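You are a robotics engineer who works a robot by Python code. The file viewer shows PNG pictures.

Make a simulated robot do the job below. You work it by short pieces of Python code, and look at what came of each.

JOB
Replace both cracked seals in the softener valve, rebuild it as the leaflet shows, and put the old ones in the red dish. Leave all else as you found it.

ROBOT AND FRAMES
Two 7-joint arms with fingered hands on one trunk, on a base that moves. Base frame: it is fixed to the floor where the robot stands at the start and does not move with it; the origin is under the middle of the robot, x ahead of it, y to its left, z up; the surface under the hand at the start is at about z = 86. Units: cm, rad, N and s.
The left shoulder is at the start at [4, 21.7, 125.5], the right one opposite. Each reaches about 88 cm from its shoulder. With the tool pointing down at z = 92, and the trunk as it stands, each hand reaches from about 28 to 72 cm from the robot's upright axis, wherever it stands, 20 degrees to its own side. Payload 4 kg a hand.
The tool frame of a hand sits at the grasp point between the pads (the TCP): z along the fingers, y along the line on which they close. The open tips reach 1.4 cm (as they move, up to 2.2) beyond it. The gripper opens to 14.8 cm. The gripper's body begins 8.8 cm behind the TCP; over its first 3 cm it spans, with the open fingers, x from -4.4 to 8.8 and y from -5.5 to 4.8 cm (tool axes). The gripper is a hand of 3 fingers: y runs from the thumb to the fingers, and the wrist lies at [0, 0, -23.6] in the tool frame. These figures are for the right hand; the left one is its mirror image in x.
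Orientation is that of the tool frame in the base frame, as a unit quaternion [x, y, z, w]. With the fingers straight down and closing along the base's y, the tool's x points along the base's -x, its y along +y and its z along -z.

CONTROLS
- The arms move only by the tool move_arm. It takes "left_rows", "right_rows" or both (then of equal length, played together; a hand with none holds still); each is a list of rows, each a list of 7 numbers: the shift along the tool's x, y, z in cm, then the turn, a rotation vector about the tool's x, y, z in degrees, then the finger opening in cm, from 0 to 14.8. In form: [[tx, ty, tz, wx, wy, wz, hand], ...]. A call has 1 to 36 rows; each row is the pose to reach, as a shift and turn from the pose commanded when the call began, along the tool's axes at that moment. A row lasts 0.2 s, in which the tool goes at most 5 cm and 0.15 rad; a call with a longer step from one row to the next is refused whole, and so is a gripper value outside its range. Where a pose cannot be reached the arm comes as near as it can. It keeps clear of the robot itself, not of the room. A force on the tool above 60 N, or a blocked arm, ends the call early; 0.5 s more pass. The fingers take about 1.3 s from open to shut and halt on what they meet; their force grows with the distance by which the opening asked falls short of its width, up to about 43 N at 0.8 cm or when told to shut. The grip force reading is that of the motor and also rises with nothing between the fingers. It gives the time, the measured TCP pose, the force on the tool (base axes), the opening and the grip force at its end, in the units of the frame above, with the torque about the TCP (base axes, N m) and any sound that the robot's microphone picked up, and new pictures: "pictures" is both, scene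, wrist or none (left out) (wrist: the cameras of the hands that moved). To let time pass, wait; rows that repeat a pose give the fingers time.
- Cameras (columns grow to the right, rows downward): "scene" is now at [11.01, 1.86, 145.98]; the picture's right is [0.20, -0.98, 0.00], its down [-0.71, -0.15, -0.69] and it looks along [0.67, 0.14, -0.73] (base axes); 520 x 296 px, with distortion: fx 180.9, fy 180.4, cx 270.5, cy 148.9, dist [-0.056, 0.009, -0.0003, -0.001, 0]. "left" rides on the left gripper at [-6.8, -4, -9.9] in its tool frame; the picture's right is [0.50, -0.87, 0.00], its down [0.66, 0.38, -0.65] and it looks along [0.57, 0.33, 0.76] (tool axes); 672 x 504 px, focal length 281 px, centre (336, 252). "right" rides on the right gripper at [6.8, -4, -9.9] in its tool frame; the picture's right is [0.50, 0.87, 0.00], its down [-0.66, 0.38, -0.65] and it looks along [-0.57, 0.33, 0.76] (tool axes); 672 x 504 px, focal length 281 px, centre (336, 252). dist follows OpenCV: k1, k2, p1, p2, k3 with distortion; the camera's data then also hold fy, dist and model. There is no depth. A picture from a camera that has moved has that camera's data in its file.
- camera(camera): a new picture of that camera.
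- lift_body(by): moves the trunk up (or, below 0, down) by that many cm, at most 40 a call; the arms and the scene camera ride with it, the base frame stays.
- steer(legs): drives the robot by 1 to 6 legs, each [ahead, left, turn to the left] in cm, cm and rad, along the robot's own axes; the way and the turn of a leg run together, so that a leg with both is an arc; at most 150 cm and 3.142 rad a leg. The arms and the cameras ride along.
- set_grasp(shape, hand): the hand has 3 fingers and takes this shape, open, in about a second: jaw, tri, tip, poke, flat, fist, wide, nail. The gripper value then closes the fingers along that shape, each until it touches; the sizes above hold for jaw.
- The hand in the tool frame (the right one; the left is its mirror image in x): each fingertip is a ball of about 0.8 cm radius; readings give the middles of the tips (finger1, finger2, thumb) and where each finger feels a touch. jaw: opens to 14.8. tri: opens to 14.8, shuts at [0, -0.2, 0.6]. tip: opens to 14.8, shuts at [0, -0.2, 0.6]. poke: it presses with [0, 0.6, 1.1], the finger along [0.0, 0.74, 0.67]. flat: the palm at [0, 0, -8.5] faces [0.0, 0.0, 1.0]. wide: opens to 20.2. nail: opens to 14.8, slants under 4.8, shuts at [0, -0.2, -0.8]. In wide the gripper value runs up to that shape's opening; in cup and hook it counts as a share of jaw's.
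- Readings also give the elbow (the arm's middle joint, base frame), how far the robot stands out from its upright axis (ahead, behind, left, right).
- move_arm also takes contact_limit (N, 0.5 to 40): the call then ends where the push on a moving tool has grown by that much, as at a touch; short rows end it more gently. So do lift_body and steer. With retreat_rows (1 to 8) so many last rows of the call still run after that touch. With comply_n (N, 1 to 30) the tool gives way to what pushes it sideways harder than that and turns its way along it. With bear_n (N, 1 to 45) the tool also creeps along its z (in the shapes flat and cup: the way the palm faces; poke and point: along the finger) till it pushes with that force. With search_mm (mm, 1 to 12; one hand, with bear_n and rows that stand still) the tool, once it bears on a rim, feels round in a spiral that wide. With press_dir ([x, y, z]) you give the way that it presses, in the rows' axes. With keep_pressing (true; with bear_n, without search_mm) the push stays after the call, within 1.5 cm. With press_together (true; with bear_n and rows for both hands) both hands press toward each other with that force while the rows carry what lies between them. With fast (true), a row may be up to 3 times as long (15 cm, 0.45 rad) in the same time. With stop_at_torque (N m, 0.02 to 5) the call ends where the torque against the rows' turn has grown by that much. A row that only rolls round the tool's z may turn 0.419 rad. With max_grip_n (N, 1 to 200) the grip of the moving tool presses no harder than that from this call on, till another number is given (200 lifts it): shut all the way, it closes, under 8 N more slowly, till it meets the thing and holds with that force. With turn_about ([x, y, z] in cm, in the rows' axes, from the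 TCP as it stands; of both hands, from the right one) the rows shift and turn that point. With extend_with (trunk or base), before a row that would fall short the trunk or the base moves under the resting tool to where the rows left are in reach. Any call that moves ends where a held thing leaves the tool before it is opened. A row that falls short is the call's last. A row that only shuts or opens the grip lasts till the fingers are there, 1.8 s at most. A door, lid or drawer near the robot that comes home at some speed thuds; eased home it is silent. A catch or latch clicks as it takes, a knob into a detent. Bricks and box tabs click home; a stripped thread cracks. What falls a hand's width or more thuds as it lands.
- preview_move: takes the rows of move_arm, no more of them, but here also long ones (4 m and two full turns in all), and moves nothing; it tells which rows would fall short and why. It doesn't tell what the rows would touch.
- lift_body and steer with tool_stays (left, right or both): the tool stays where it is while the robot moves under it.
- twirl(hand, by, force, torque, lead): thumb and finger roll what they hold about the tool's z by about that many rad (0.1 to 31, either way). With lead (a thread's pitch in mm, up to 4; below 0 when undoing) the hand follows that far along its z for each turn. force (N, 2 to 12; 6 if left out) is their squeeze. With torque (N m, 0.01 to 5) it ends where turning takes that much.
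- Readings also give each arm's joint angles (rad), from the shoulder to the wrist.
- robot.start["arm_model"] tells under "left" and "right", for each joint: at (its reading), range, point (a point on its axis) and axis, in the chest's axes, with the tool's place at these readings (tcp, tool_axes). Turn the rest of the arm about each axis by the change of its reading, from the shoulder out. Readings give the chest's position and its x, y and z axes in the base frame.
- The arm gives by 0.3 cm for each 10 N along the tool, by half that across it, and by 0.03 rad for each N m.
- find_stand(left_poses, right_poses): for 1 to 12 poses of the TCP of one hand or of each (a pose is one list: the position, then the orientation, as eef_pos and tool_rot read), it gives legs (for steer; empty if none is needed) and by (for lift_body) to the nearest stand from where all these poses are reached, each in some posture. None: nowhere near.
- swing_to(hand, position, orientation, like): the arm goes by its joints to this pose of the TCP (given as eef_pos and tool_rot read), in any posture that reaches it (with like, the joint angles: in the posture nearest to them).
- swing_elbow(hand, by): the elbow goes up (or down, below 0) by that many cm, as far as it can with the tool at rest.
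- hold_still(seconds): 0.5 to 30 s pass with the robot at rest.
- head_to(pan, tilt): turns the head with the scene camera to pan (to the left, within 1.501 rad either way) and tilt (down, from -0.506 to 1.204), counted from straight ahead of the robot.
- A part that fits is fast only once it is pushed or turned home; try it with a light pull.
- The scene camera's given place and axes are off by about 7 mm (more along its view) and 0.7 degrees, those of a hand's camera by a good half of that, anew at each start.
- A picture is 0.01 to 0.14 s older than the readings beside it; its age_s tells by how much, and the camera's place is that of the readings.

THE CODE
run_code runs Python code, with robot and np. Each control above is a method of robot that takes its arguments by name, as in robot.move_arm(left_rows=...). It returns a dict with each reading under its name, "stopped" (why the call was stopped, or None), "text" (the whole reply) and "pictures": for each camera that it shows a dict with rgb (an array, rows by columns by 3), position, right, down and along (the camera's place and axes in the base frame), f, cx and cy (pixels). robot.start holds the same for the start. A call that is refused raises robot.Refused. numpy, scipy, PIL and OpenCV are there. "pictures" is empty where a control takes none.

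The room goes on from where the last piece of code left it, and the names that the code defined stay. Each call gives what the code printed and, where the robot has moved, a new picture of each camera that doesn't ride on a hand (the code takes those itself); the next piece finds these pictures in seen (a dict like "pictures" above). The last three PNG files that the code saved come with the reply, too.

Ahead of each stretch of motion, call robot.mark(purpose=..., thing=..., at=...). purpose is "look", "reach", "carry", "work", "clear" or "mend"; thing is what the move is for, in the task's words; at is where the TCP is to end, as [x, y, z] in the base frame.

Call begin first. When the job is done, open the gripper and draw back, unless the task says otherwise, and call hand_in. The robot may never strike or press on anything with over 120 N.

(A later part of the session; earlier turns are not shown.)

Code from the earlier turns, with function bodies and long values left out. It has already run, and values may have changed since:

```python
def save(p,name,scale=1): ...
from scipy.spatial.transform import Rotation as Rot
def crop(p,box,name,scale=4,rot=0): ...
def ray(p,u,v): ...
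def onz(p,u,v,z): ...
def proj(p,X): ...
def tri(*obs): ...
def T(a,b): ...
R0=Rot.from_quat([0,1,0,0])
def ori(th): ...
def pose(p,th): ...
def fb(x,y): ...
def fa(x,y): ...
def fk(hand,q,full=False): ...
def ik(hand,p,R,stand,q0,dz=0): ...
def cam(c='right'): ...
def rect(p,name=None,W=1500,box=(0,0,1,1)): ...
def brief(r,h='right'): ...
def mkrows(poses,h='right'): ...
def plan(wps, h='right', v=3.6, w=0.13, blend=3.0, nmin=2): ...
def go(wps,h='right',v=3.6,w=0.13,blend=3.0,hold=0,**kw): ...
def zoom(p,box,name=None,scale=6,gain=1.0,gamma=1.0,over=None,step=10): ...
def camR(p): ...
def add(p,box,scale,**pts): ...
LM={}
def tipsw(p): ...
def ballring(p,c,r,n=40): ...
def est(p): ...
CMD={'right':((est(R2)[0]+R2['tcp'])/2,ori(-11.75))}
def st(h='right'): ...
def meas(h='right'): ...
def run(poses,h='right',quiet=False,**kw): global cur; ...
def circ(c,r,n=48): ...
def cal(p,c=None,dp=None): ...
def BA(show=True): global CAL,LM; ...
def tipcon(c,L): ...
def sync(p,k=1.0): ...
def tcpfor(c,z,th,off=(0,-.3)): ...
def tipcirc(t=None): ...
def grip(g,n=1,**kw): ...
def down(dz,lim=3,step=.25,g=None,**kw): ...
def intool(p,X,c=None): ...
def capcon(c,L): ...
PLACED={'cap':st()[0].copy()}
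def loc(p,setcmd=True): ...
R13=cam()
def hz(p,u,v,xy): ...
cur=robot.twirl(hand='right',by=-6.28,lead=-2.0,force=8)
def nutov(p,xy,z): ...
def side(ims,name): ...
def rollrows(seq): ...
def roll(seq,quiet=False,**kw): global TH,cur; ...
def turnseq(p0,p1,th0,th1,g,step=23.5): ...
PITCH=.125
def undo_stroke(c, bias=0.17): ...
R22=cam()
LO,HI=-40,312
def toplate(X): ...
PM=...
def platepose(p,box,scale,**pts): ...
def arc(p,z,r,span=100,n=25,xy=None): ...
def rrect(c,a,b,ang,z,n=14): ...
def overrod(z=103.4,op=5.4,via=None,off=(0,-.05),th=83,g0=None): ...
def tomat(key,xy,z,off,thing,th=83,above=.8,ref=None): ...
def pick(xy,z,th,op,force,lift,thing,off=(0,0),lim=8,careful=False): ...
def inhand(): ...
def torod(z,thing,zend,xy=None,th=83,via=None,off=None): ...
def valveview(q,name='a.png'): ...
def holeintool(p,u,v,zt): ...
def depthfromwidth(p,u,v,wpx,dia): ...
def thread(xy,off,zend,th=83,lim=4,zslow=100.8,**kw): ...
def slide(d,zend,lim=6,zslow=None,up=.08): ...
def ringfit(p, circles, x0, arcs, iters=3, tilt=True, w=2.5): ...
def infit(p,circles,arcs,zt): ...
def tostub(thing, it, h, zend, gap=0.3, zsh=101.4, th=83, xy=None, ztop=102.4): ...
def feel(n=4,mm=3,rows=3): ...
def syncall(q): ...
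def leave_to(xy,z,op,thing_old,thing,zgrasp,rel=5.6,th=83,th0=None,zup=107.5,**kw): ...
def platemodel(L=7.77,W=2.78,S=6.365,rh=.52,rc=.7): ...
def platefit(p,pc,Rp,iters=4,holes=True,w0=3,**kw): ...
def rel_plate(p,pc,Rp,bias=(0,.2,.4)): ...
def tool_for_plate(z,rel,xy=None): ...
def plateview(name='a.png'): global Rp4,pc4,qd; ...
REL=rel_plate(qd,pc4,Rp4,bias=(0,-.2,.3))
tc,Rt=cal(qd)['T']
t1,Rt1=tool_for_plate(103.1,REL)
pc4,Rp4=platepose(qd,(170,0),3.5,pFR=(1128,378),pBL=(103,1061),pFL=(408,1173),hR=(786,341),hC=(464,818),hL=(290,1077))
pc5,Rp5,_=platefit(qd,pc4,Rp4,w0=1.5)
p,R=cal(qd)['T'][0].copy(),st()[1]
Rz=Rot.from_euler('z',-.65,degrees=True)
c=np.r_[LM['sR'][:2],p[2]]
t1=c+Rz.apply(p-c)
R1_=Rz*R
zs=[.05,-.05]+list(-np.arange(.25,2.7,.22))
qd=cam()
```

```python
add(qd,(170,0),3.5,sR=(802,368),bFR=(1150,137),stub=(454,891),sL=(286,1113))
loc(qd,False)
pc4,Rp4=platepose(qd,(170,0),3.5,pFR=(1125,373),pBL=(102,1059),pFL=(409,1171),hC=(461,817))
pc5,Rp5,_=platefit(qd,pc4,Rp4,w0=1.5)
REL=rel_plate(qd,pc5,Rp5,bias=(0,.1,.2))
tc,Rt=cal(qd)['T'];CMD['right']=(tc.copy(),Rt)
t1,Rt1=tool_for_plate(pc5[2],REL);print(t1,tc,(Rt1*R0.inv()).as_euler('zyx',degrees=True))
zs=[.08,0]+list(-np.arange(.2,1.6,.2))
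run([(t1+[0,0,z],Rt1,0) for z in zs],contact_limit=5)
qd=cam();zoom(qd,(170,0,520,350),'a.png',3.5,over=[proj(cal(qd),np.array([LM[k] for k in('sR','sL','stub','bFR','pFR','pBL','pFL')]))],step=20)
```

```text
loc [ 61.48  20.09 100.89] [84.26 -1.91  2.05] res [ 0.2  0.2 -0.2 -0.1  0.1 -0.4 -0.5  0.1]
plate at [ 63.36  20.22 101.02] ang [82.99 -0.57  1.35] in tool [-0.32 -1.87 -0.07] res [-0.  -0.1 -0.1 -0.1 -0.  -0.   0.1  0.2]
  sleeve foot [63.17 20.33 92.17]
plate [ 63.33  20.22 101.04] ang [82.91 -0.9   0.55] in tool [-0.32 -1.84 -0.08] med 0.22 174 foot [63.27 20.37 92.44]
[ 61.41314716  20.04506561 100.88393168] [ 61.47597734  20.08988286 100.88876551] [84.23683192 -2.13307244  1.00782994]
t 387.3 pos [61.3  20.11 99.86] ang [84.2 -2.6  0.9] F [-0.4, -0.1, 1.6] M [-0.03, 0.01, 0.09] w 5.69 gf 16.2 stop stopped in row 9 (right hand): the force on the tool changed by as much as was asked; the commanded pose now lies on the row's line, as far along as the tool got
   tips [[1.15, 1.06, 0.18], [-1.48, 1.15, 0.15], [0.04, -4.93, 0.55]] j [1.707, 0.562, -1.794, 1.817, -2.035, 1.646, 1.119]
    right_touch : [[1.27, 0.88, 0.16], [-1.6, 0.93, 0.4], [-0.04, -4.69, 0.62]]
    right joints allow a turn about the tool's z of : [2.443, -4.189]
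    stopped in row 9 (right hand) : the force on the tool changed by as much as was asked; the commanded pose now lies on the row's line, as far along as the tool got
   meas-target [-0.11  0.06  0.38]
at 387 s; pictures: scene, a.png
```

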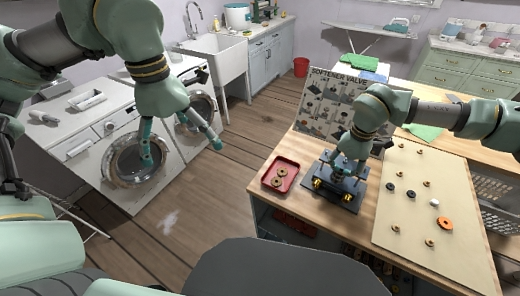

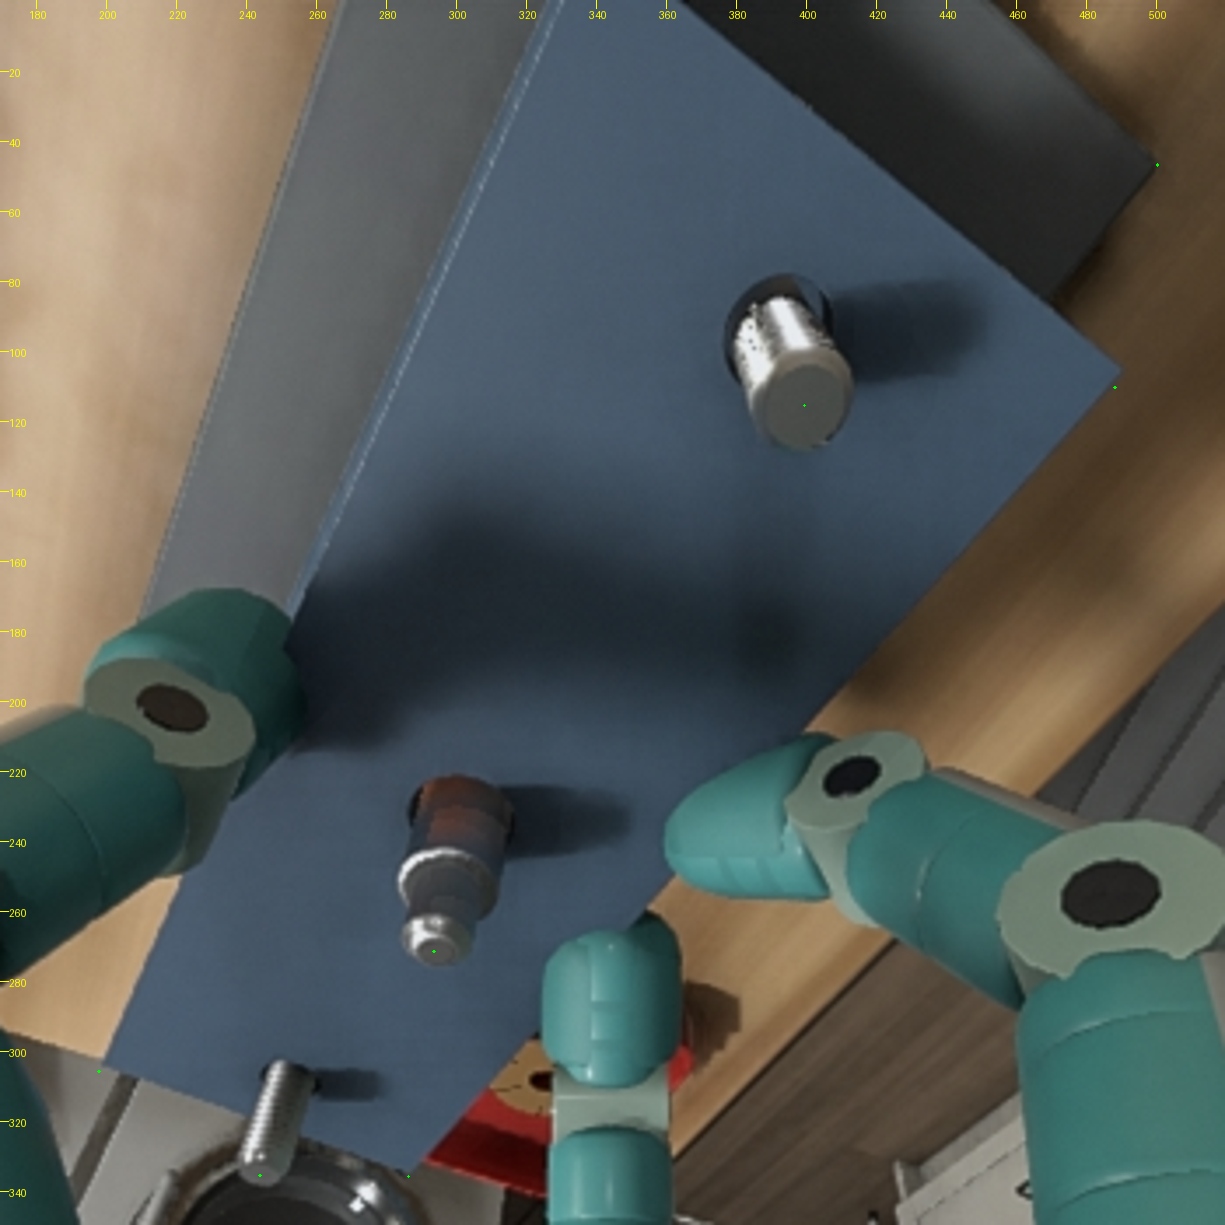

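```python
syncall(qd)
p,R=st()
robot.mark(purpose='clear',thing='valve cover',at=list(p+[0,0,6]))
run([(p,R,6.4),(p,R,9.2)],quiet=True)
qe=cam()
NL=(PLACED['nutL']+ori(140).apply([0,.05,0]))[:2];NR=(PLACED['nutR']+ori(131).apply([-.05,.1,0]))[:2]
t=np.r_[NL,91.2]
robot.mark(purpose='reach',thing='left thumb nut',at=list(np.r_[NL,88.45]))
go([(p+[0,0,6.8],ori(88),9.0),((68,6,105.5),140,5.5),(t+[0,0,4],185,4.4),(t,190,4.4)],blend=3.5,v=3.6,w=.25,fast=True,hold=2);TH=190
q=cam();sync(q)
zoom(qe,(170,0,520,350),'b.png',3,over=[proj(cal(qe),np.array([LM[k] for k in('sR','sL','stub','bFR','pFR','pBL','pFL')]))],step=20)
zoom(q,(270,140,410,280),'a.png',6,gamma=.6,over=[proj(cal(q),circ(np.r_[NL,88.25],1.45))])
```

```text
t 392.7 pos [70.94  0.72 91.24] ang [-170.4    0.4    0.5] F [0.1, 0.5, -0.5] M [0.01, 0.01, 0.02] w 4.35 gf 0.1 stop None
   tips [[2.55, 1.49, 0.62], [-2.47, 1.53, 0.58], [0.01, -2.98, 0.6]] j [1.649, 0.84, -2.03, 1.471, -1.857, 1.386, -1.269]
    left_mean force : [-0.44, -0.22, 0.17]
    right_mean force : [0.12, 0.22, -0.06]
    right joints allow a turn about the tool's z of : [4.363, -1.745]
   meas-target [-0.02 -0.01  0.04]
at 393 s; pictures: scene, b.png, a.png
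```

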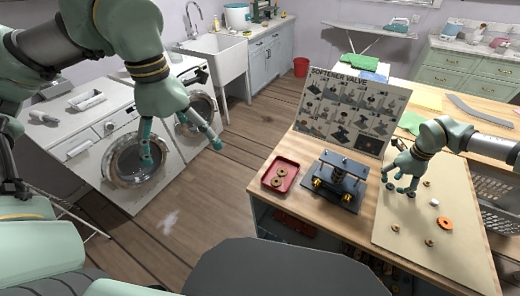

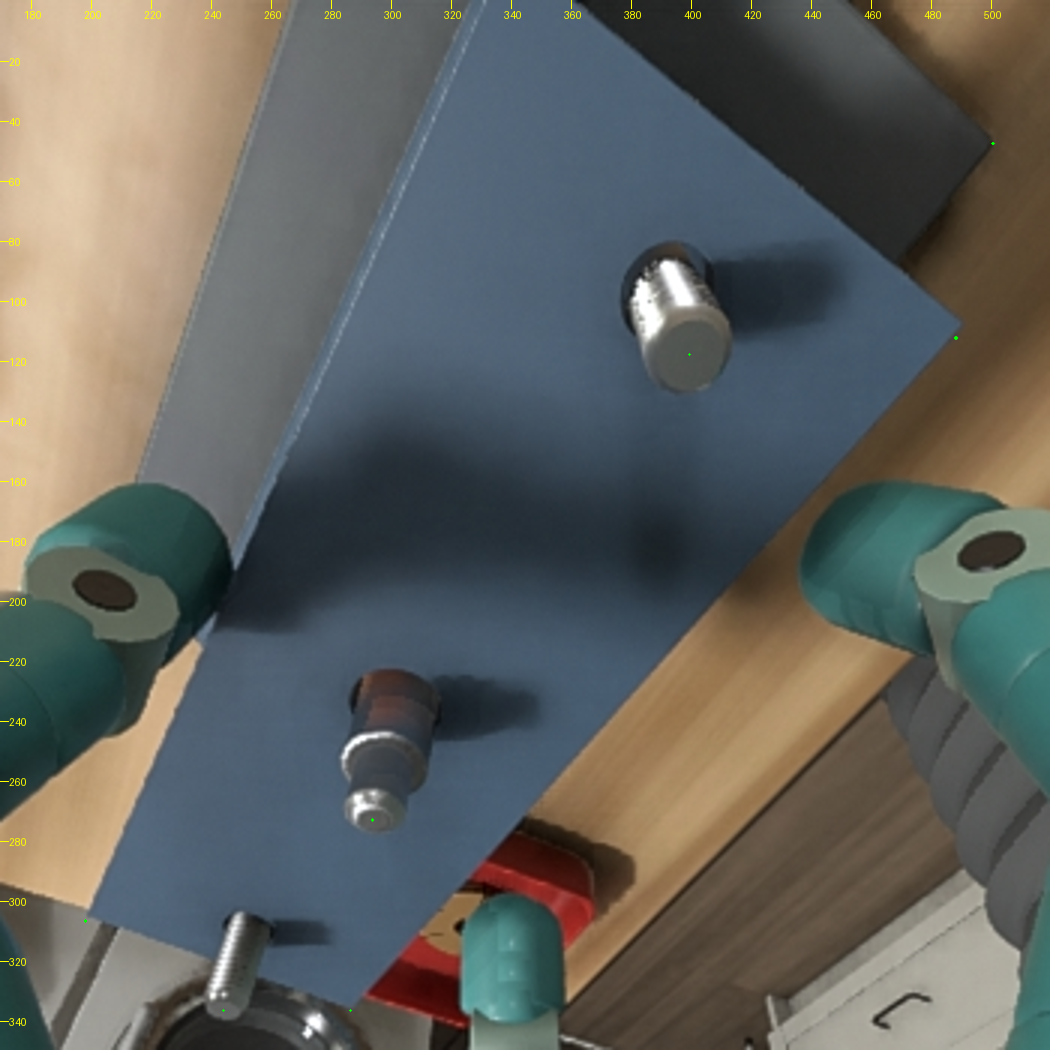

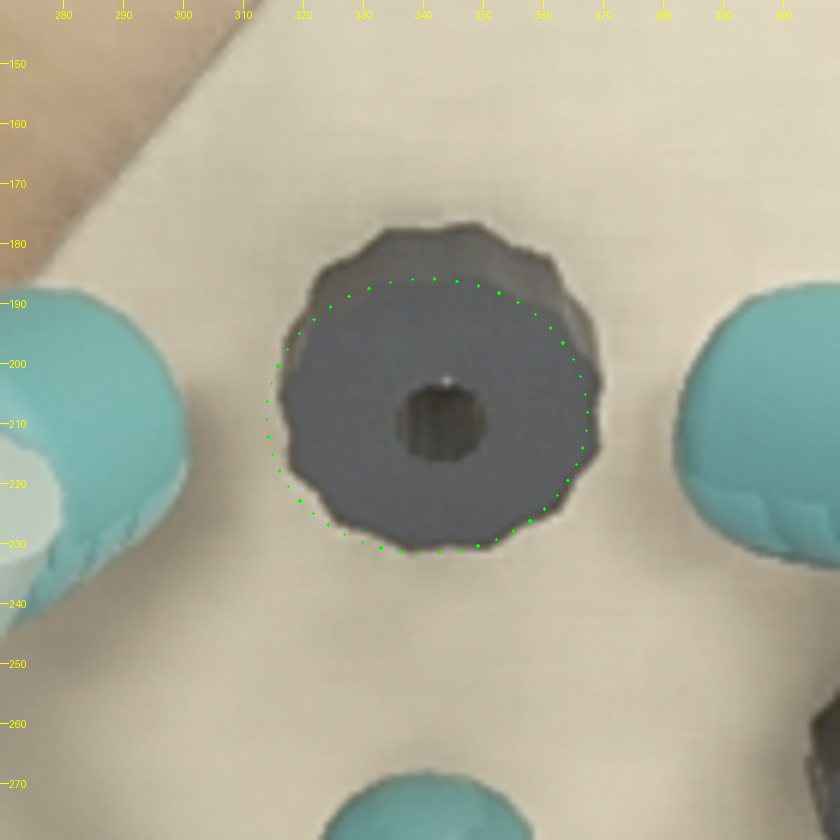

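```python
syncall(q)
xy=onz(cal(q),270+441/6-.5,140+422/6-.5,88.25)[:2];print(xy,NL)
pa,_=pick(xy,88.42,190,4.2,14,0,'left thumb nut',off=(-.08,.06))
zoom(pa,(290,190,400,290),'b.png',7,gamma=.6)
tcx=tipcirc()[0];it=np.array([tcx[0]-.15,tcx[1]+.08,.2])
p,R=st();TH=300
t=tcpfor(LM['sL'],104.0,TH,it[:2])
robot.mark(purpose='carry',thing='left thumb nut',at=list(np.r_[t[:2],102.2]))
go([(p+[0,0,6],195,0),((69.5,7,106.3),240,0),(np.r_[t[:2],106.6],296,0),(t,TH,0)],blend=5,v=3.6,w=.25,fast=True,hold=3)
q=cam();sync(q)
zoom(q,(140,0,672,400),'a.png',2.5,over=[proj(cal(q),np.array([LM[k] for k in('sR','sL','stub','bFR','bFL','pFR','pBL','pFL','pBR','kFL')]))],step=20,gamma=.7)
```

```text
[71.06616607  0.6540498 ] [70.96112687  0.73374085]
t 395.1 pos [70.94  0.75 88.25] ang [-169.9   -0.    -0.3] F [-0.1, 0.7, -0.2] M [0.02, 0.0, -0.01] w 2.59 gf 13.8 stop None
   tips [[1.75, 0.91, 0.49], [-1.76, 0.96, 0.46], [0.0, -1.84, 0.49]] j [1.592, 0.815, -2.032, 1.442, -1.878, 1.337, -1.25]
    left_mean force : [-0.06, 0.11, -0.25]
    right_mean force : [0.1, 0.01, 0.24]
    right_touch : [[1.19, 0.84, 0.56], [-1.3, 0.82, 0.46], [-0.06, -1.41, 0.43]]
    right joints allow a turn about the tool's z of : [4.363, -1.745]
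   meas-target [-0.19  0.02 -0.17]
circ (array([-0.017,  0.103,  0.48 ]), 1.943)
t 399.4 pos [ 63.47  26.62 103.86] ang [-60.   -0.1  -0.1] F [0.3, 0.6, 0.0] M [-0.01, -0.01, 0.02] w 2.58 gf 14.0 stop None
   tips [[1.66, 0.99, 0.61], [-1.76, 1.09, 0.43], [0.01, -1.88, 0.53]] j [1.878, 0.323, -1.972, 1.522, -1.71, 1.541, -2.752]
    left_mean force : [-0.09, 0.14, -0.08]
    right_mean force : [0.1, 0.03, -0.24]
    right_touch : [[1.25, 0.68, 0.63], [-1.3, 0.92, 0.48], [0.04, -1.26, 0.54]]
    right joints allow a turn about the tool's z of : [6.283, -0.175]
   meas-target [-0.34  0.06 -0.14]
at 399 s; pictures: scene, b.png, a.png
```

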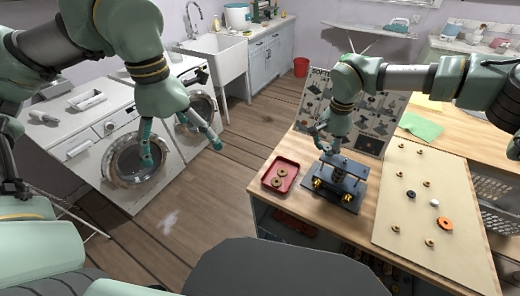

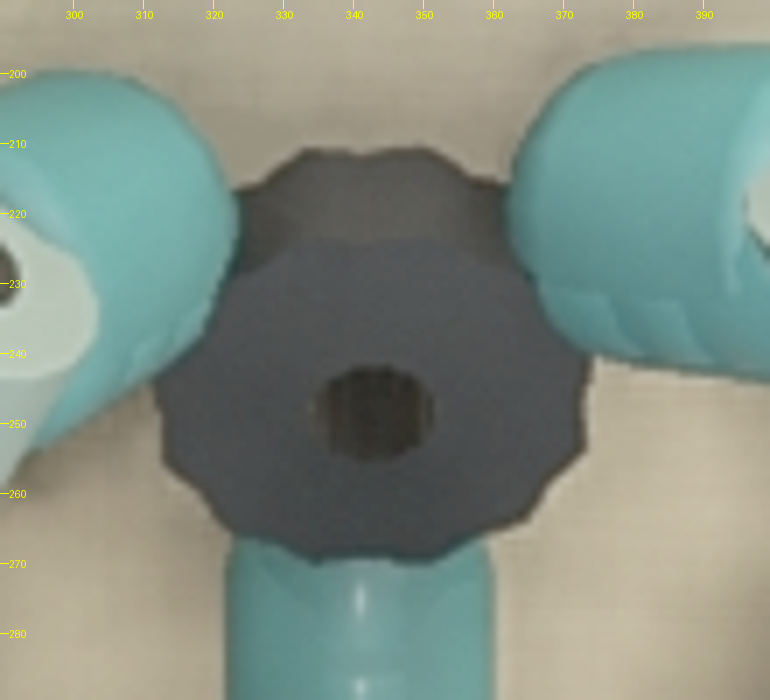

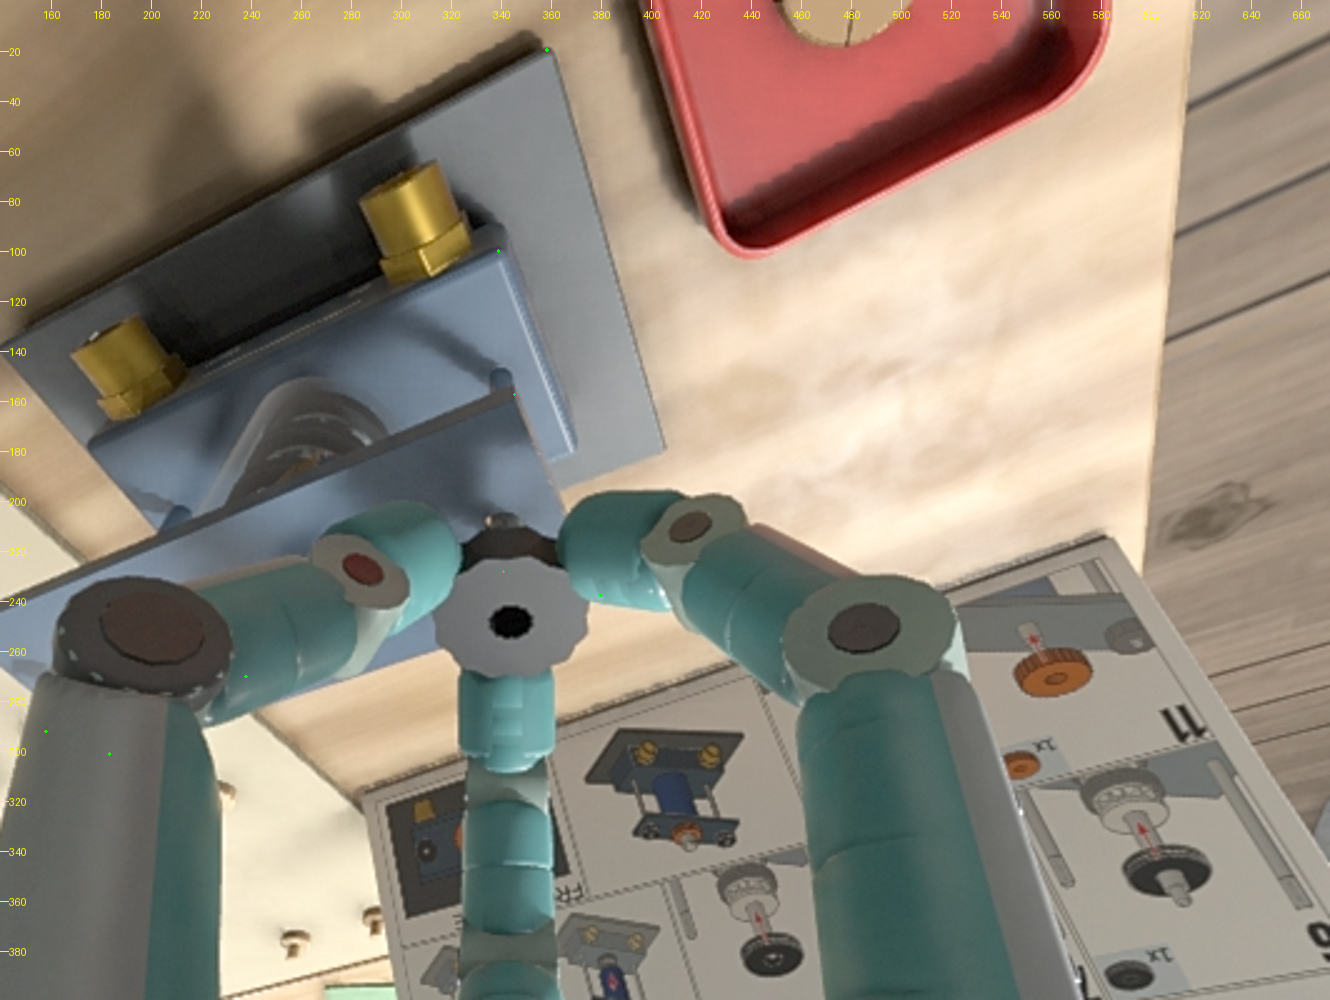

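```python
add(q,(140,0),2.5,bFL=(549,50),kFL=(503,251),pFL=(516,396))
loc(q)
# the nut's size, from pictures of it on the stud
def nutfit(p,x0,r=1.43,arcs=[[(80,150),(-150,-80)],[(0,354)]]):
    return ringfit(p,[(r,0),(.39,0)],x0,arcs,tilt=False,w=3,iters=3)
x,uv=nutfit(R22,[LM['sL'][0],LM['sL'][1],101.55],arcs=[[(-174,180)],[(0,0)]]);print(LM['sL'])
x,uv=nutfit(R13,[LM['sR'][0],LM['sR'][1],101.55],arcs=[[(-174,180)],[(0,0)]]);print(LM['sR'])
tc,Rt=cal(q)['T'];x,uv=nutfit(q,tc+Rt.apply([-.15,.18,0]))
print([holeintool(q,343.5,248.3,z) for z in(-.1,0,.1)],tipcirc())
zoom(q,(290,190,400,290),'b.png',7,gamma=.6,over=[uv,proj(cal(q),[np.r_[LM['sL'][:2],z] for z in (100.1,101,101.8)])])
```

```text
loc [ 63.51  26.73 103.78] [-6.004e+01 -6.000e-02 -5.000e-02] res [ 0.1  0.1 -0.9  0.2  0.6 -0.3]
ring [ 63.96  26.55 101.69] tilt deg [ 0. -0.] in tool [-0.09 -0.09  2.68] rms 0.55 59 61
[ 64.05440689  26.5115805  101.80597883]
ring [ 62.41  13.75 101.73] tilt deg [-0.  0.] in tool [ 0.25 -0.17  2.03] rms 0.57 61 61
[ 62.47572836  13.86273038 101.83175122]
ring [ 63.66  26.78 104.02] tilt deg [-0. -0.] in tool [-0.03  0.16 -0.24] rms 0.34 83 84
[array([-0.13 ,  0.198, -0.1  ]), array([-0.201,  0.244,  0.   ]), array([-0.273,  0.289,  0.1  ])] (array([-0.078,  0.08 ,  0.523]), 1.962)
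at 399 s; pictures: b.png
```

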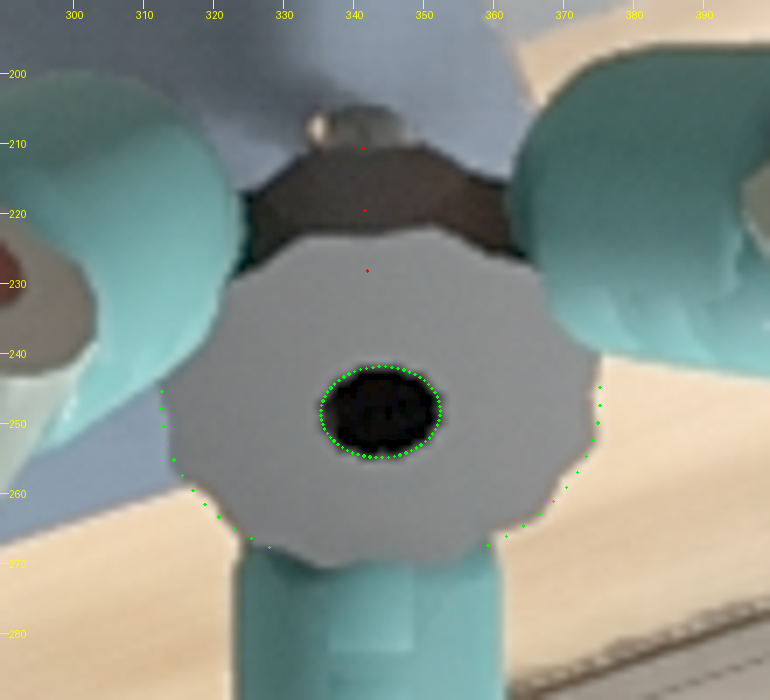

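```python
IT=np.array([-.11,.21,-.12])
p,R=st();t=tcpfor(LM['sL'],103.35,TH,IT[:2]);t[:2]=p[:2]+.85*(t[:2]-p[:2]);print(p,t)
run([(np.r_[t[:2],103.7],R,0),(np.r_[t[:2],103.5],R,0),(t,R,0),(t,R,0)],contact_limit=3)
q=cam()
zoom(q,(270,0,420,290),'a.png',4,over=[proj(cal(q),np.array([LM[k] for k in('sL','bFL','pFL','kFL')]))],gamma=.7)
```

```text
[ 63.50959499  26.7334509  103.77816638] [ 63.77134957  26.53658443 103.35      ]
t 400.4 pos [ 63.8   26.42 103.39] ang [-60.   0.  -0.] F [0.1, -0.4, -0.1] M [-0.01, -0.01, -0.02] w 2.58 gf 13.6 stop None
   tips [[1.66, 0.99, 0.61], [-1.76, 1.09, 0.43], [0.01, -1.88, 0.53]] j [1.869, 0.326, -1.976, 1.518, -1.714, 1.534, -2.754]
    right_touch : [[1.25, 0.75, 0.6], [-1.31, 0.87, 0.51], [0.0, -1.24, 0.55]]
    right joints allow a turn about the tool's z of : [6.283, -0.175]
   meas-target [ 0.03 -0.12  0.04]
at 400 s; pictures: scene, a.png
```

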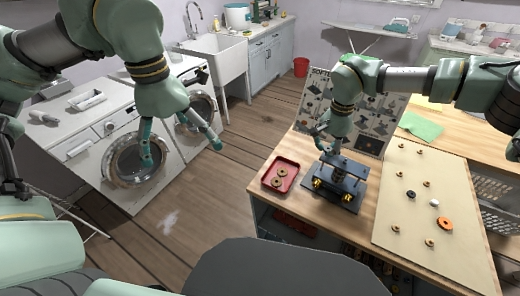

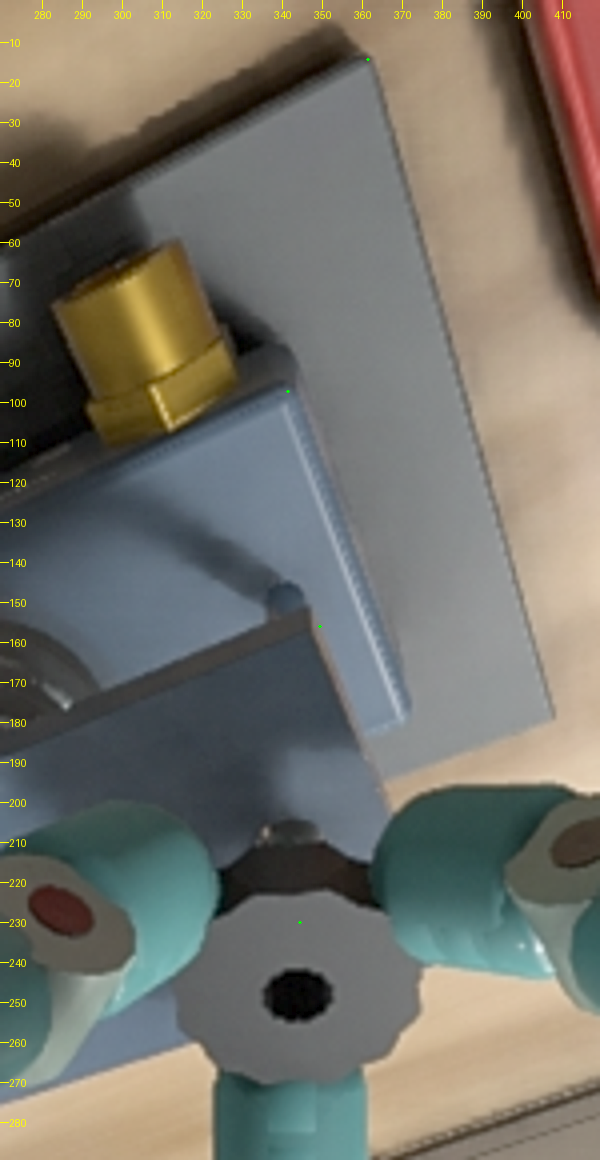

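```python
add(q,(270,0),4,bFL=(369,60),kFL=(291,391))
loc(q,False)
p,R=st()
run([(p-[0,0,z],R,0) for z in np.arange(.15,2.0,.2)],contact_limit=3.5)
q=cam();print(est(q)[0]);zoom(q,(290,190,400,290),'a.png',7,gamma=.6)
```

```text
loc [ 63.7   26.45 103.29] [-6.e+01 -5.e-02 -1.e-02] res [ 0.2 -0.  -0.3 -0.1]
t 402.9 pos [ 63.84  26.61 101.89] ang [-60.   0.  -0.] F [1.5, 0.0, 2.4] M [0.02, -0.04, 0.0] w 2.58 gf 13.8 stop stopped in row 10 (right hand): the force on the tool changed by as much as was asked; the commanded pose now lies on the row's line, as far along as the tool got
   tips [[1.66, 0.99, 0.61], [-1.76, 1.09, 0.43], [0.01, -1.88, 0.53]] j [1.845, 0.325, -1.983, 1.52, -1.728, 1.51, -2.738]
    right_touch : [[1.2, 0.77, 0.59], [-1.25, 1.04, 0.45], [-0.05, -1.19, 0.57]]
    right joints allow a turn about the tool's z of : [6.283, -0.175]
    stopped in row 10 (right hand) : the force on the tool changed by as much as was asked; the commanded pose now lies on the row's line, as far along as the tool got
   meas-target [0.07 0.07 0.49]
[ 63.82922432  26.6393382  101.98487317]
at 403 s; pictures: scene, a.png
```

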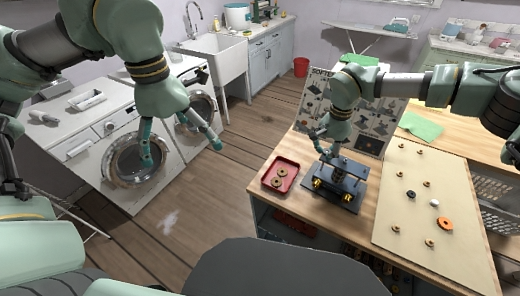

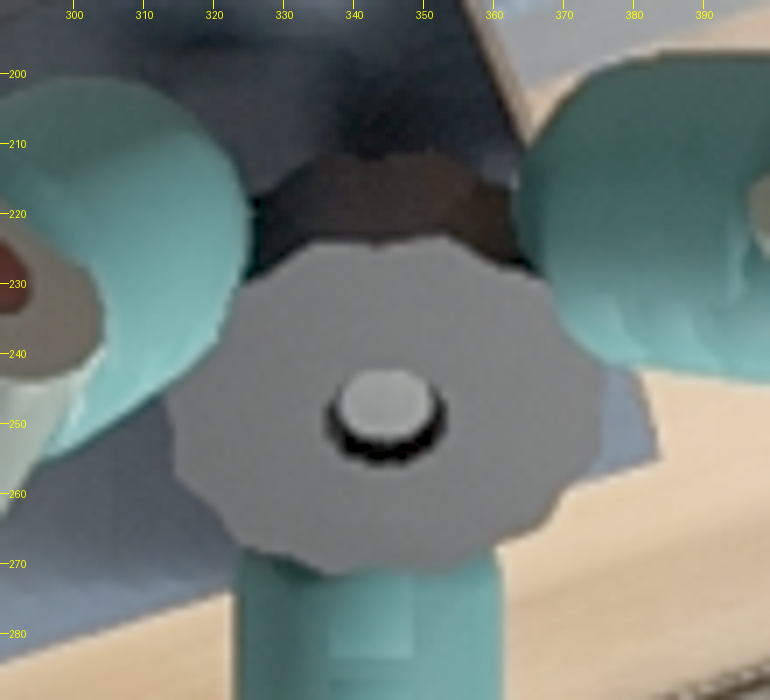

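```python
sync(q,.7)
p,R=st();e=holeintool(q,290+385/7-.5,190+414/7-.5,-.1)[:2];print(e)
cx=p+ori(TH).apply([e[0],e[1],0]);print(cx,LM['sL'])
seq=turnseq(cx,cx-[0,0,PITCH*(TH-LO)/360+.02],TH,LO,0)
seq=[(c_-ori(th).apply([e[0],e[1],0]),th,g) for c_,th,g in seq]
robot.mark(purpose='work',thing='left thumb nut',at=list(np.r_[LM['sL'][:2],101.65]))
try:
    roll(seq,stop_at_torque=.25)
except robot.Refused as ex: print('refused',ex)
q=cam();zoom(q,(290,190,400,290),'a.png',7,gamma=.6)
```

```text
[-0.125  0.249]
[ 64.11436884  26.6365152  101.92320561] [ 64.05440689  26.5115805  101.80597883]
t 406.8 pos [ 63.8   26.25 101.8 ] ang [-39.9   0.2  -0.3] F [-0.2, 0.6, 0.8] M [0.06, 0.04, 0.03] w 2.56 gf 13.8 stop None
   tips [[1.65, 1.08, 0.65], [-1.77, 1.23, 0.49], [-0.02, -1.73, 0.49]] j [1.555, 0.372, -1.506, 1.515, -2.253, 1.998, 3.018]
    right_touch : [[1.34, 0.85, 0.61], [-1.25, 1.02, 0.53], [0.02, -1.17, 0.47]]
    right joints allow a turn about the tool's z of : [0.349, -6.109]
at 407 s; pictures: scene, a.png
```

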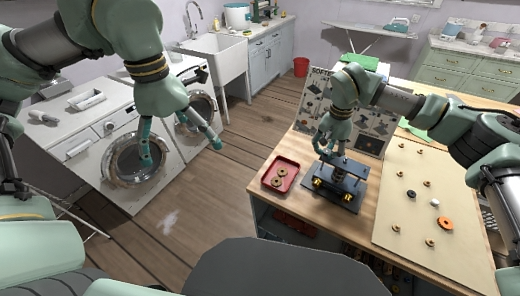

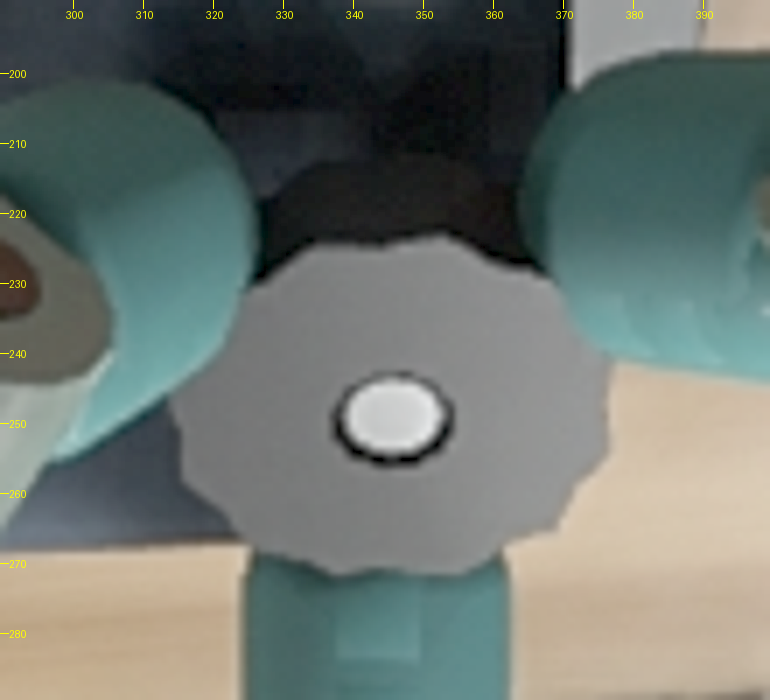

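```python
HI,LO=306,-39
def do_stroke(c,to=None,step=23.5,tq=.2,bias=.03,zmin=101.68):
    to=LO if to is None else to
    p=st()[0];c=np.r_[c[:2],max(c[2],zmin)]
    roll([(p,TH,3.6)]+turnseq(p,c,TH,HI,3.6),quiet=True)
    pa=cam()
    c2=c-[0,0,PITCH*(HI-to)/360]
    seq=[(c,TH,0)]+turnseq(c,c2-[0,0,bias],TH,to,0,step)
    roll(seq,quiet=True,stop_at_torque=tq)
    pb=cam()
    print('t',cur['time_s'],'TH',round(TH,1),cur['right_eef_pos'],'F',cur['right_ft_force'],'M',cur['right_moment'],'w',cur['right_grip_width'],tipcirc(),cur.get('heard'),cur['stopped'])
    return c2,pa,pb
c=np.r_[LM['sL'][:2]+[.03,.03],101.98];ims=[];TURN=340
for i in range(3):
    c,pa,pb=do_stroke(c);ims.append(pb);TURN+=HI-TH
    if cur['stopped']: break
print(TURN/360)
side([zoom(p,(300,200,385,280),None,6,gamma=.7) for p in ims],'a.png')
```

```text
t 416.1 TH -39.0 [64.04, 26.35, 101.82] F [0.0, 2.9, 0.1] M [0.06, -0.02, 0.01] w 2.54 (array([0.131, 0.027, 0.52 ]), 1.951) None None
t 425.3 TH -39.0 [63.98, 26.37, 101.54] F [-1.5, 0.3, 0.0] M [0.01, 0.01, 0.03] w 2.43 (array([0.055, 0.181, 0.57 ]), 1.941) None None
t 434.7 TH -39.0 [64.25, 26.35, 101.5] F [0.8, 2.5, -0.2] M [0.01, 0.05, -0.01] w 2.69 (array([ 0.236, -0.013,  0.567]), 1.964) None None
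3.8194444444444446
at 435 s; pictures: scene, a.png
```

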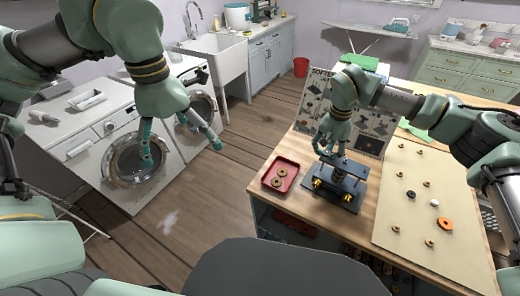

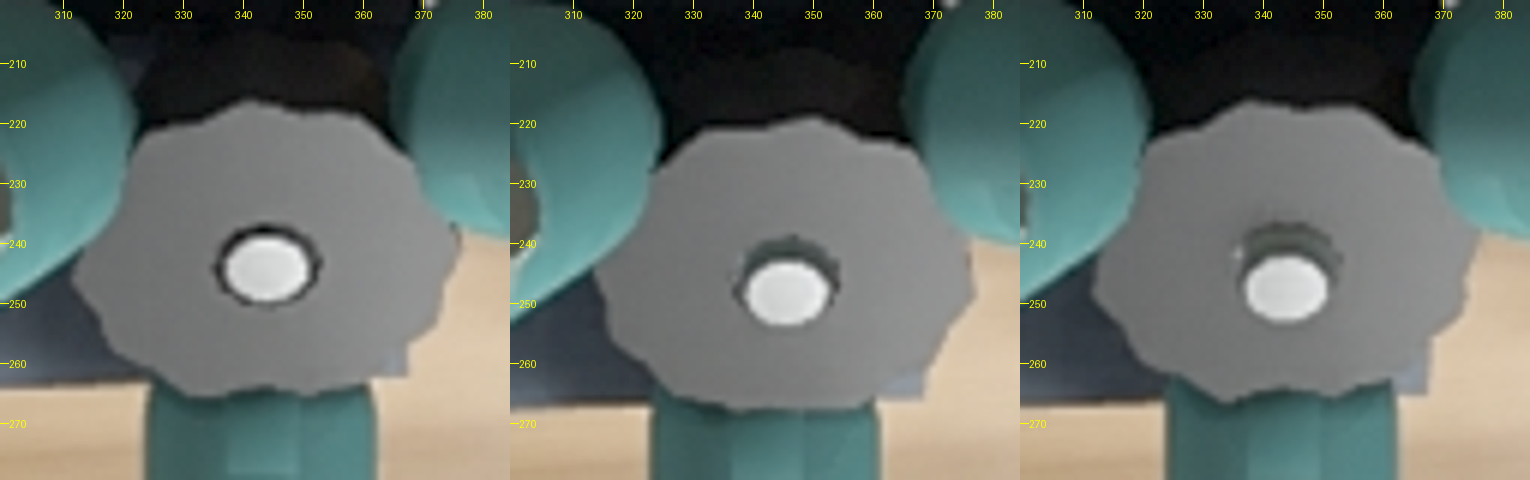

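```python
def finish(c,start=190,span=229,step=8,tq=.2):
    p=st()[0]
    roll([(p,TH,3.6)]+turnseq(p,c,TH,start,3.6),quiet=True)
    pa=cam()
    seq=[(c,TH,0)]+turnseq(c,c-[0,0,.04],TH,start-span,0,step)
    roll(seq,stop_at_torque=tq);print('turned',start-TH)
    pb=cam();return pa,pb
c=np.r_[LM['sL'][:2]+[.03,.1],101.74]
pa,pb=finish(c)
side([zoom(p,(300,200,385,280),None,6,gamma=.7) for p in (pa,pb)],'a.png')
```

```text
t 445.6 pos [ 63.98  26.32 101.44] ang [-38.9   0.2  -0.2] F [-3.7, 1.9, 0.5] M [-0.02, 0.01, 0.06] w 2.6 gf 13.4 stop None
   tips [[1.76, 1.05, 0.51], [-1.69, 1.14, 0.52], [-0.04, -1.92, 0.53]] j [1.571, 0.37, -1.546, 1.504, -2.21, 1.948, 3.018]
    right_touch : [[1.27, 0.9, 0.54], [-1.23, 0.84, 0.51], [0.02, -1.42, 0.51]]
    right joints allow a turn about the tool's z of : [0.349, -6.109]
turned 229.0
at 446 s; pictures: scene, a.png
```

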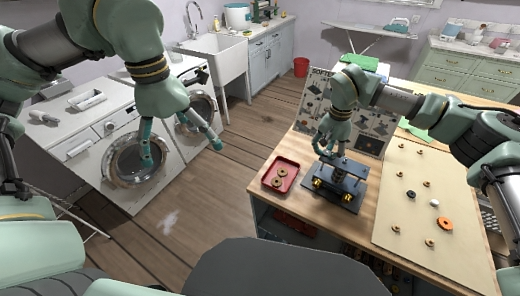

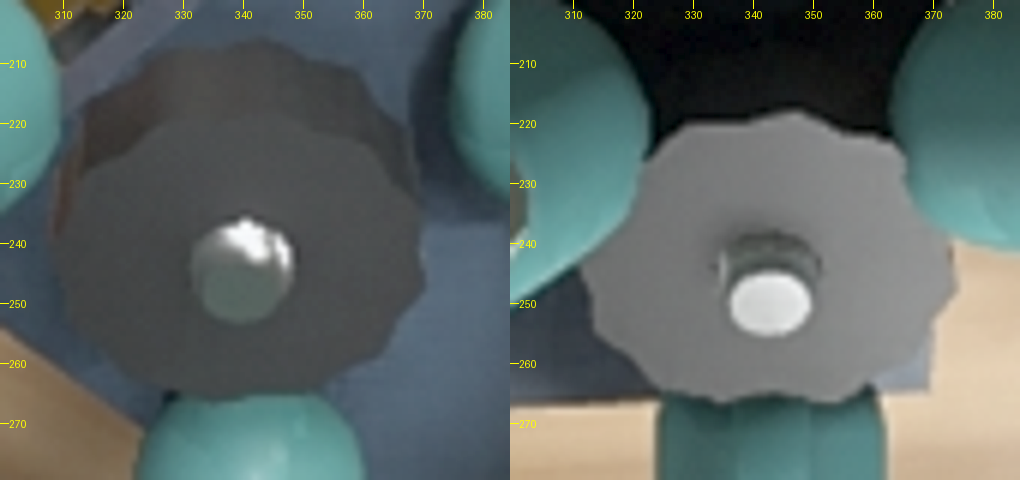

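```python
def finish(c,start=190,span=229,step=8,tq=.2,gf=20):
    p=st()[0]
    roll([(p,TH,3.6)]+turnseq(p,c,TH,start,3.6),quiet=True)
    pa=cam()
    seq=[(c,TH,0)]+turnseq(c,c-[0,0,.04],TH,start-span,0,step)
    roll(seq,stop_at_torque=tq,max_grip_n=gf);print('turned',start-TH)
    pb=cam();return pa,pb
c=np.r_[LM['sL'][:2]+[-.02,.12],101.8]
pa,pb=finish(c,tq=.15)
side([zoom(p,(300,200,385,280),None,6,gamma=.7) for p in (pa,pb)],'a.png')
```

```text
t 454.9 pos [ 63.93  26.4  101.77] ang [92.9  0.2 -0.3] F [-2.3, -0.4, 0.6] M [0.03, 0.0, 0.14] w 2.53 gf 20.1 stop stopped in row 15 (right hand): the torque grew by the amount asked; the commanded pose is now the measured one
   tips [[1.62, 0.92, 0.48], [-1.7, 0.95, 0.61], [-0.12, -2.05, 0.52]] j [1.735, 0.353, -1.808, 1.504, -1.915, 1.686, 0.827]
    right_touch : [[1.03, 0.67, 0.48], [-1.26, 0.62, 0.64], [-0.04, -1.62, 0.49]]
    right joints allow a turn about the tool's z of : [2.618, -3.84]
    stopped in row 15 (right hand) : the torque grew by the amount asked; the commanded pose is now the measured one
turned 96.78272455911645
at 455 s; pictures: scene, a.png
```

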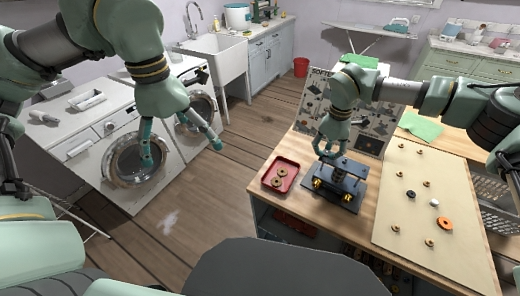

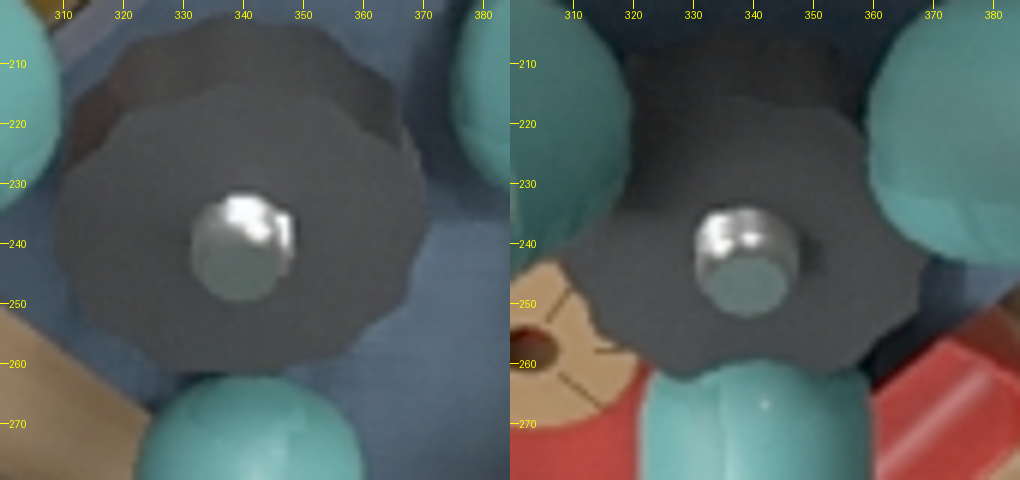

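```python
syncall(pb)
p,R=st()
robot.mark(purpose='clear',thing='left thumb nut',at=list(p+[0,0,5]))
grip(4.2,quiet=True);qe=cam()
t=np.r_[NR,91.2]
robot.mark(purpose='reach',thing='right thumb nut',at=list(np.r_[NR,88.45]))
go([(p+[0,0,5.3],96,4.2),((69,6,105.5),145,4.4),(t+[0,0,4],186,4.4),(t,190,4.4)],blend=3,v=3.7,w=.25,fast=True,hold=2);TH=190
q=cam();syncall(q)
zoom(qe,(200,20,500,320),'b.png',3,over=[proj(cal(qe),np.array([LM[k] for k in('sR','sL','stub','pFR','pBL','pFL')]))],step=20,gamma=.7)
zoom(q,(270,140,410,280),'a.png',6,gamma=.6,over=[proj(cal(q),circ(np.r_[NR,88.25],1.45))])
```

```text
t 460.2 pos [70.88 -6.49 91.08] ang [-169.8    0.3    0.3] F [0.0, 0.0, 0.2] M [-0.02, 0.0, 0.02] w 4.51 gf 0.0 stop None
   tips [[2.49, 1.52, 0.47], [-2.64, 1.5, 0.53], [0.04, -2.98, 0.62]] j [1.67, 0.962, -2.07, 1.445, -1.838, 1.375, -1.428]
    left_mean force : [0.19, 0.21, -0.04]
    right_mean force : [-0.1, -0.07, 0.09]
    right joints allow a turn about the tool's z of : [4.538, -1.571]
   meas-target [ 0.07  0.08 -0.12]
at 460 s; pictures: scene, b.png, a.png
```

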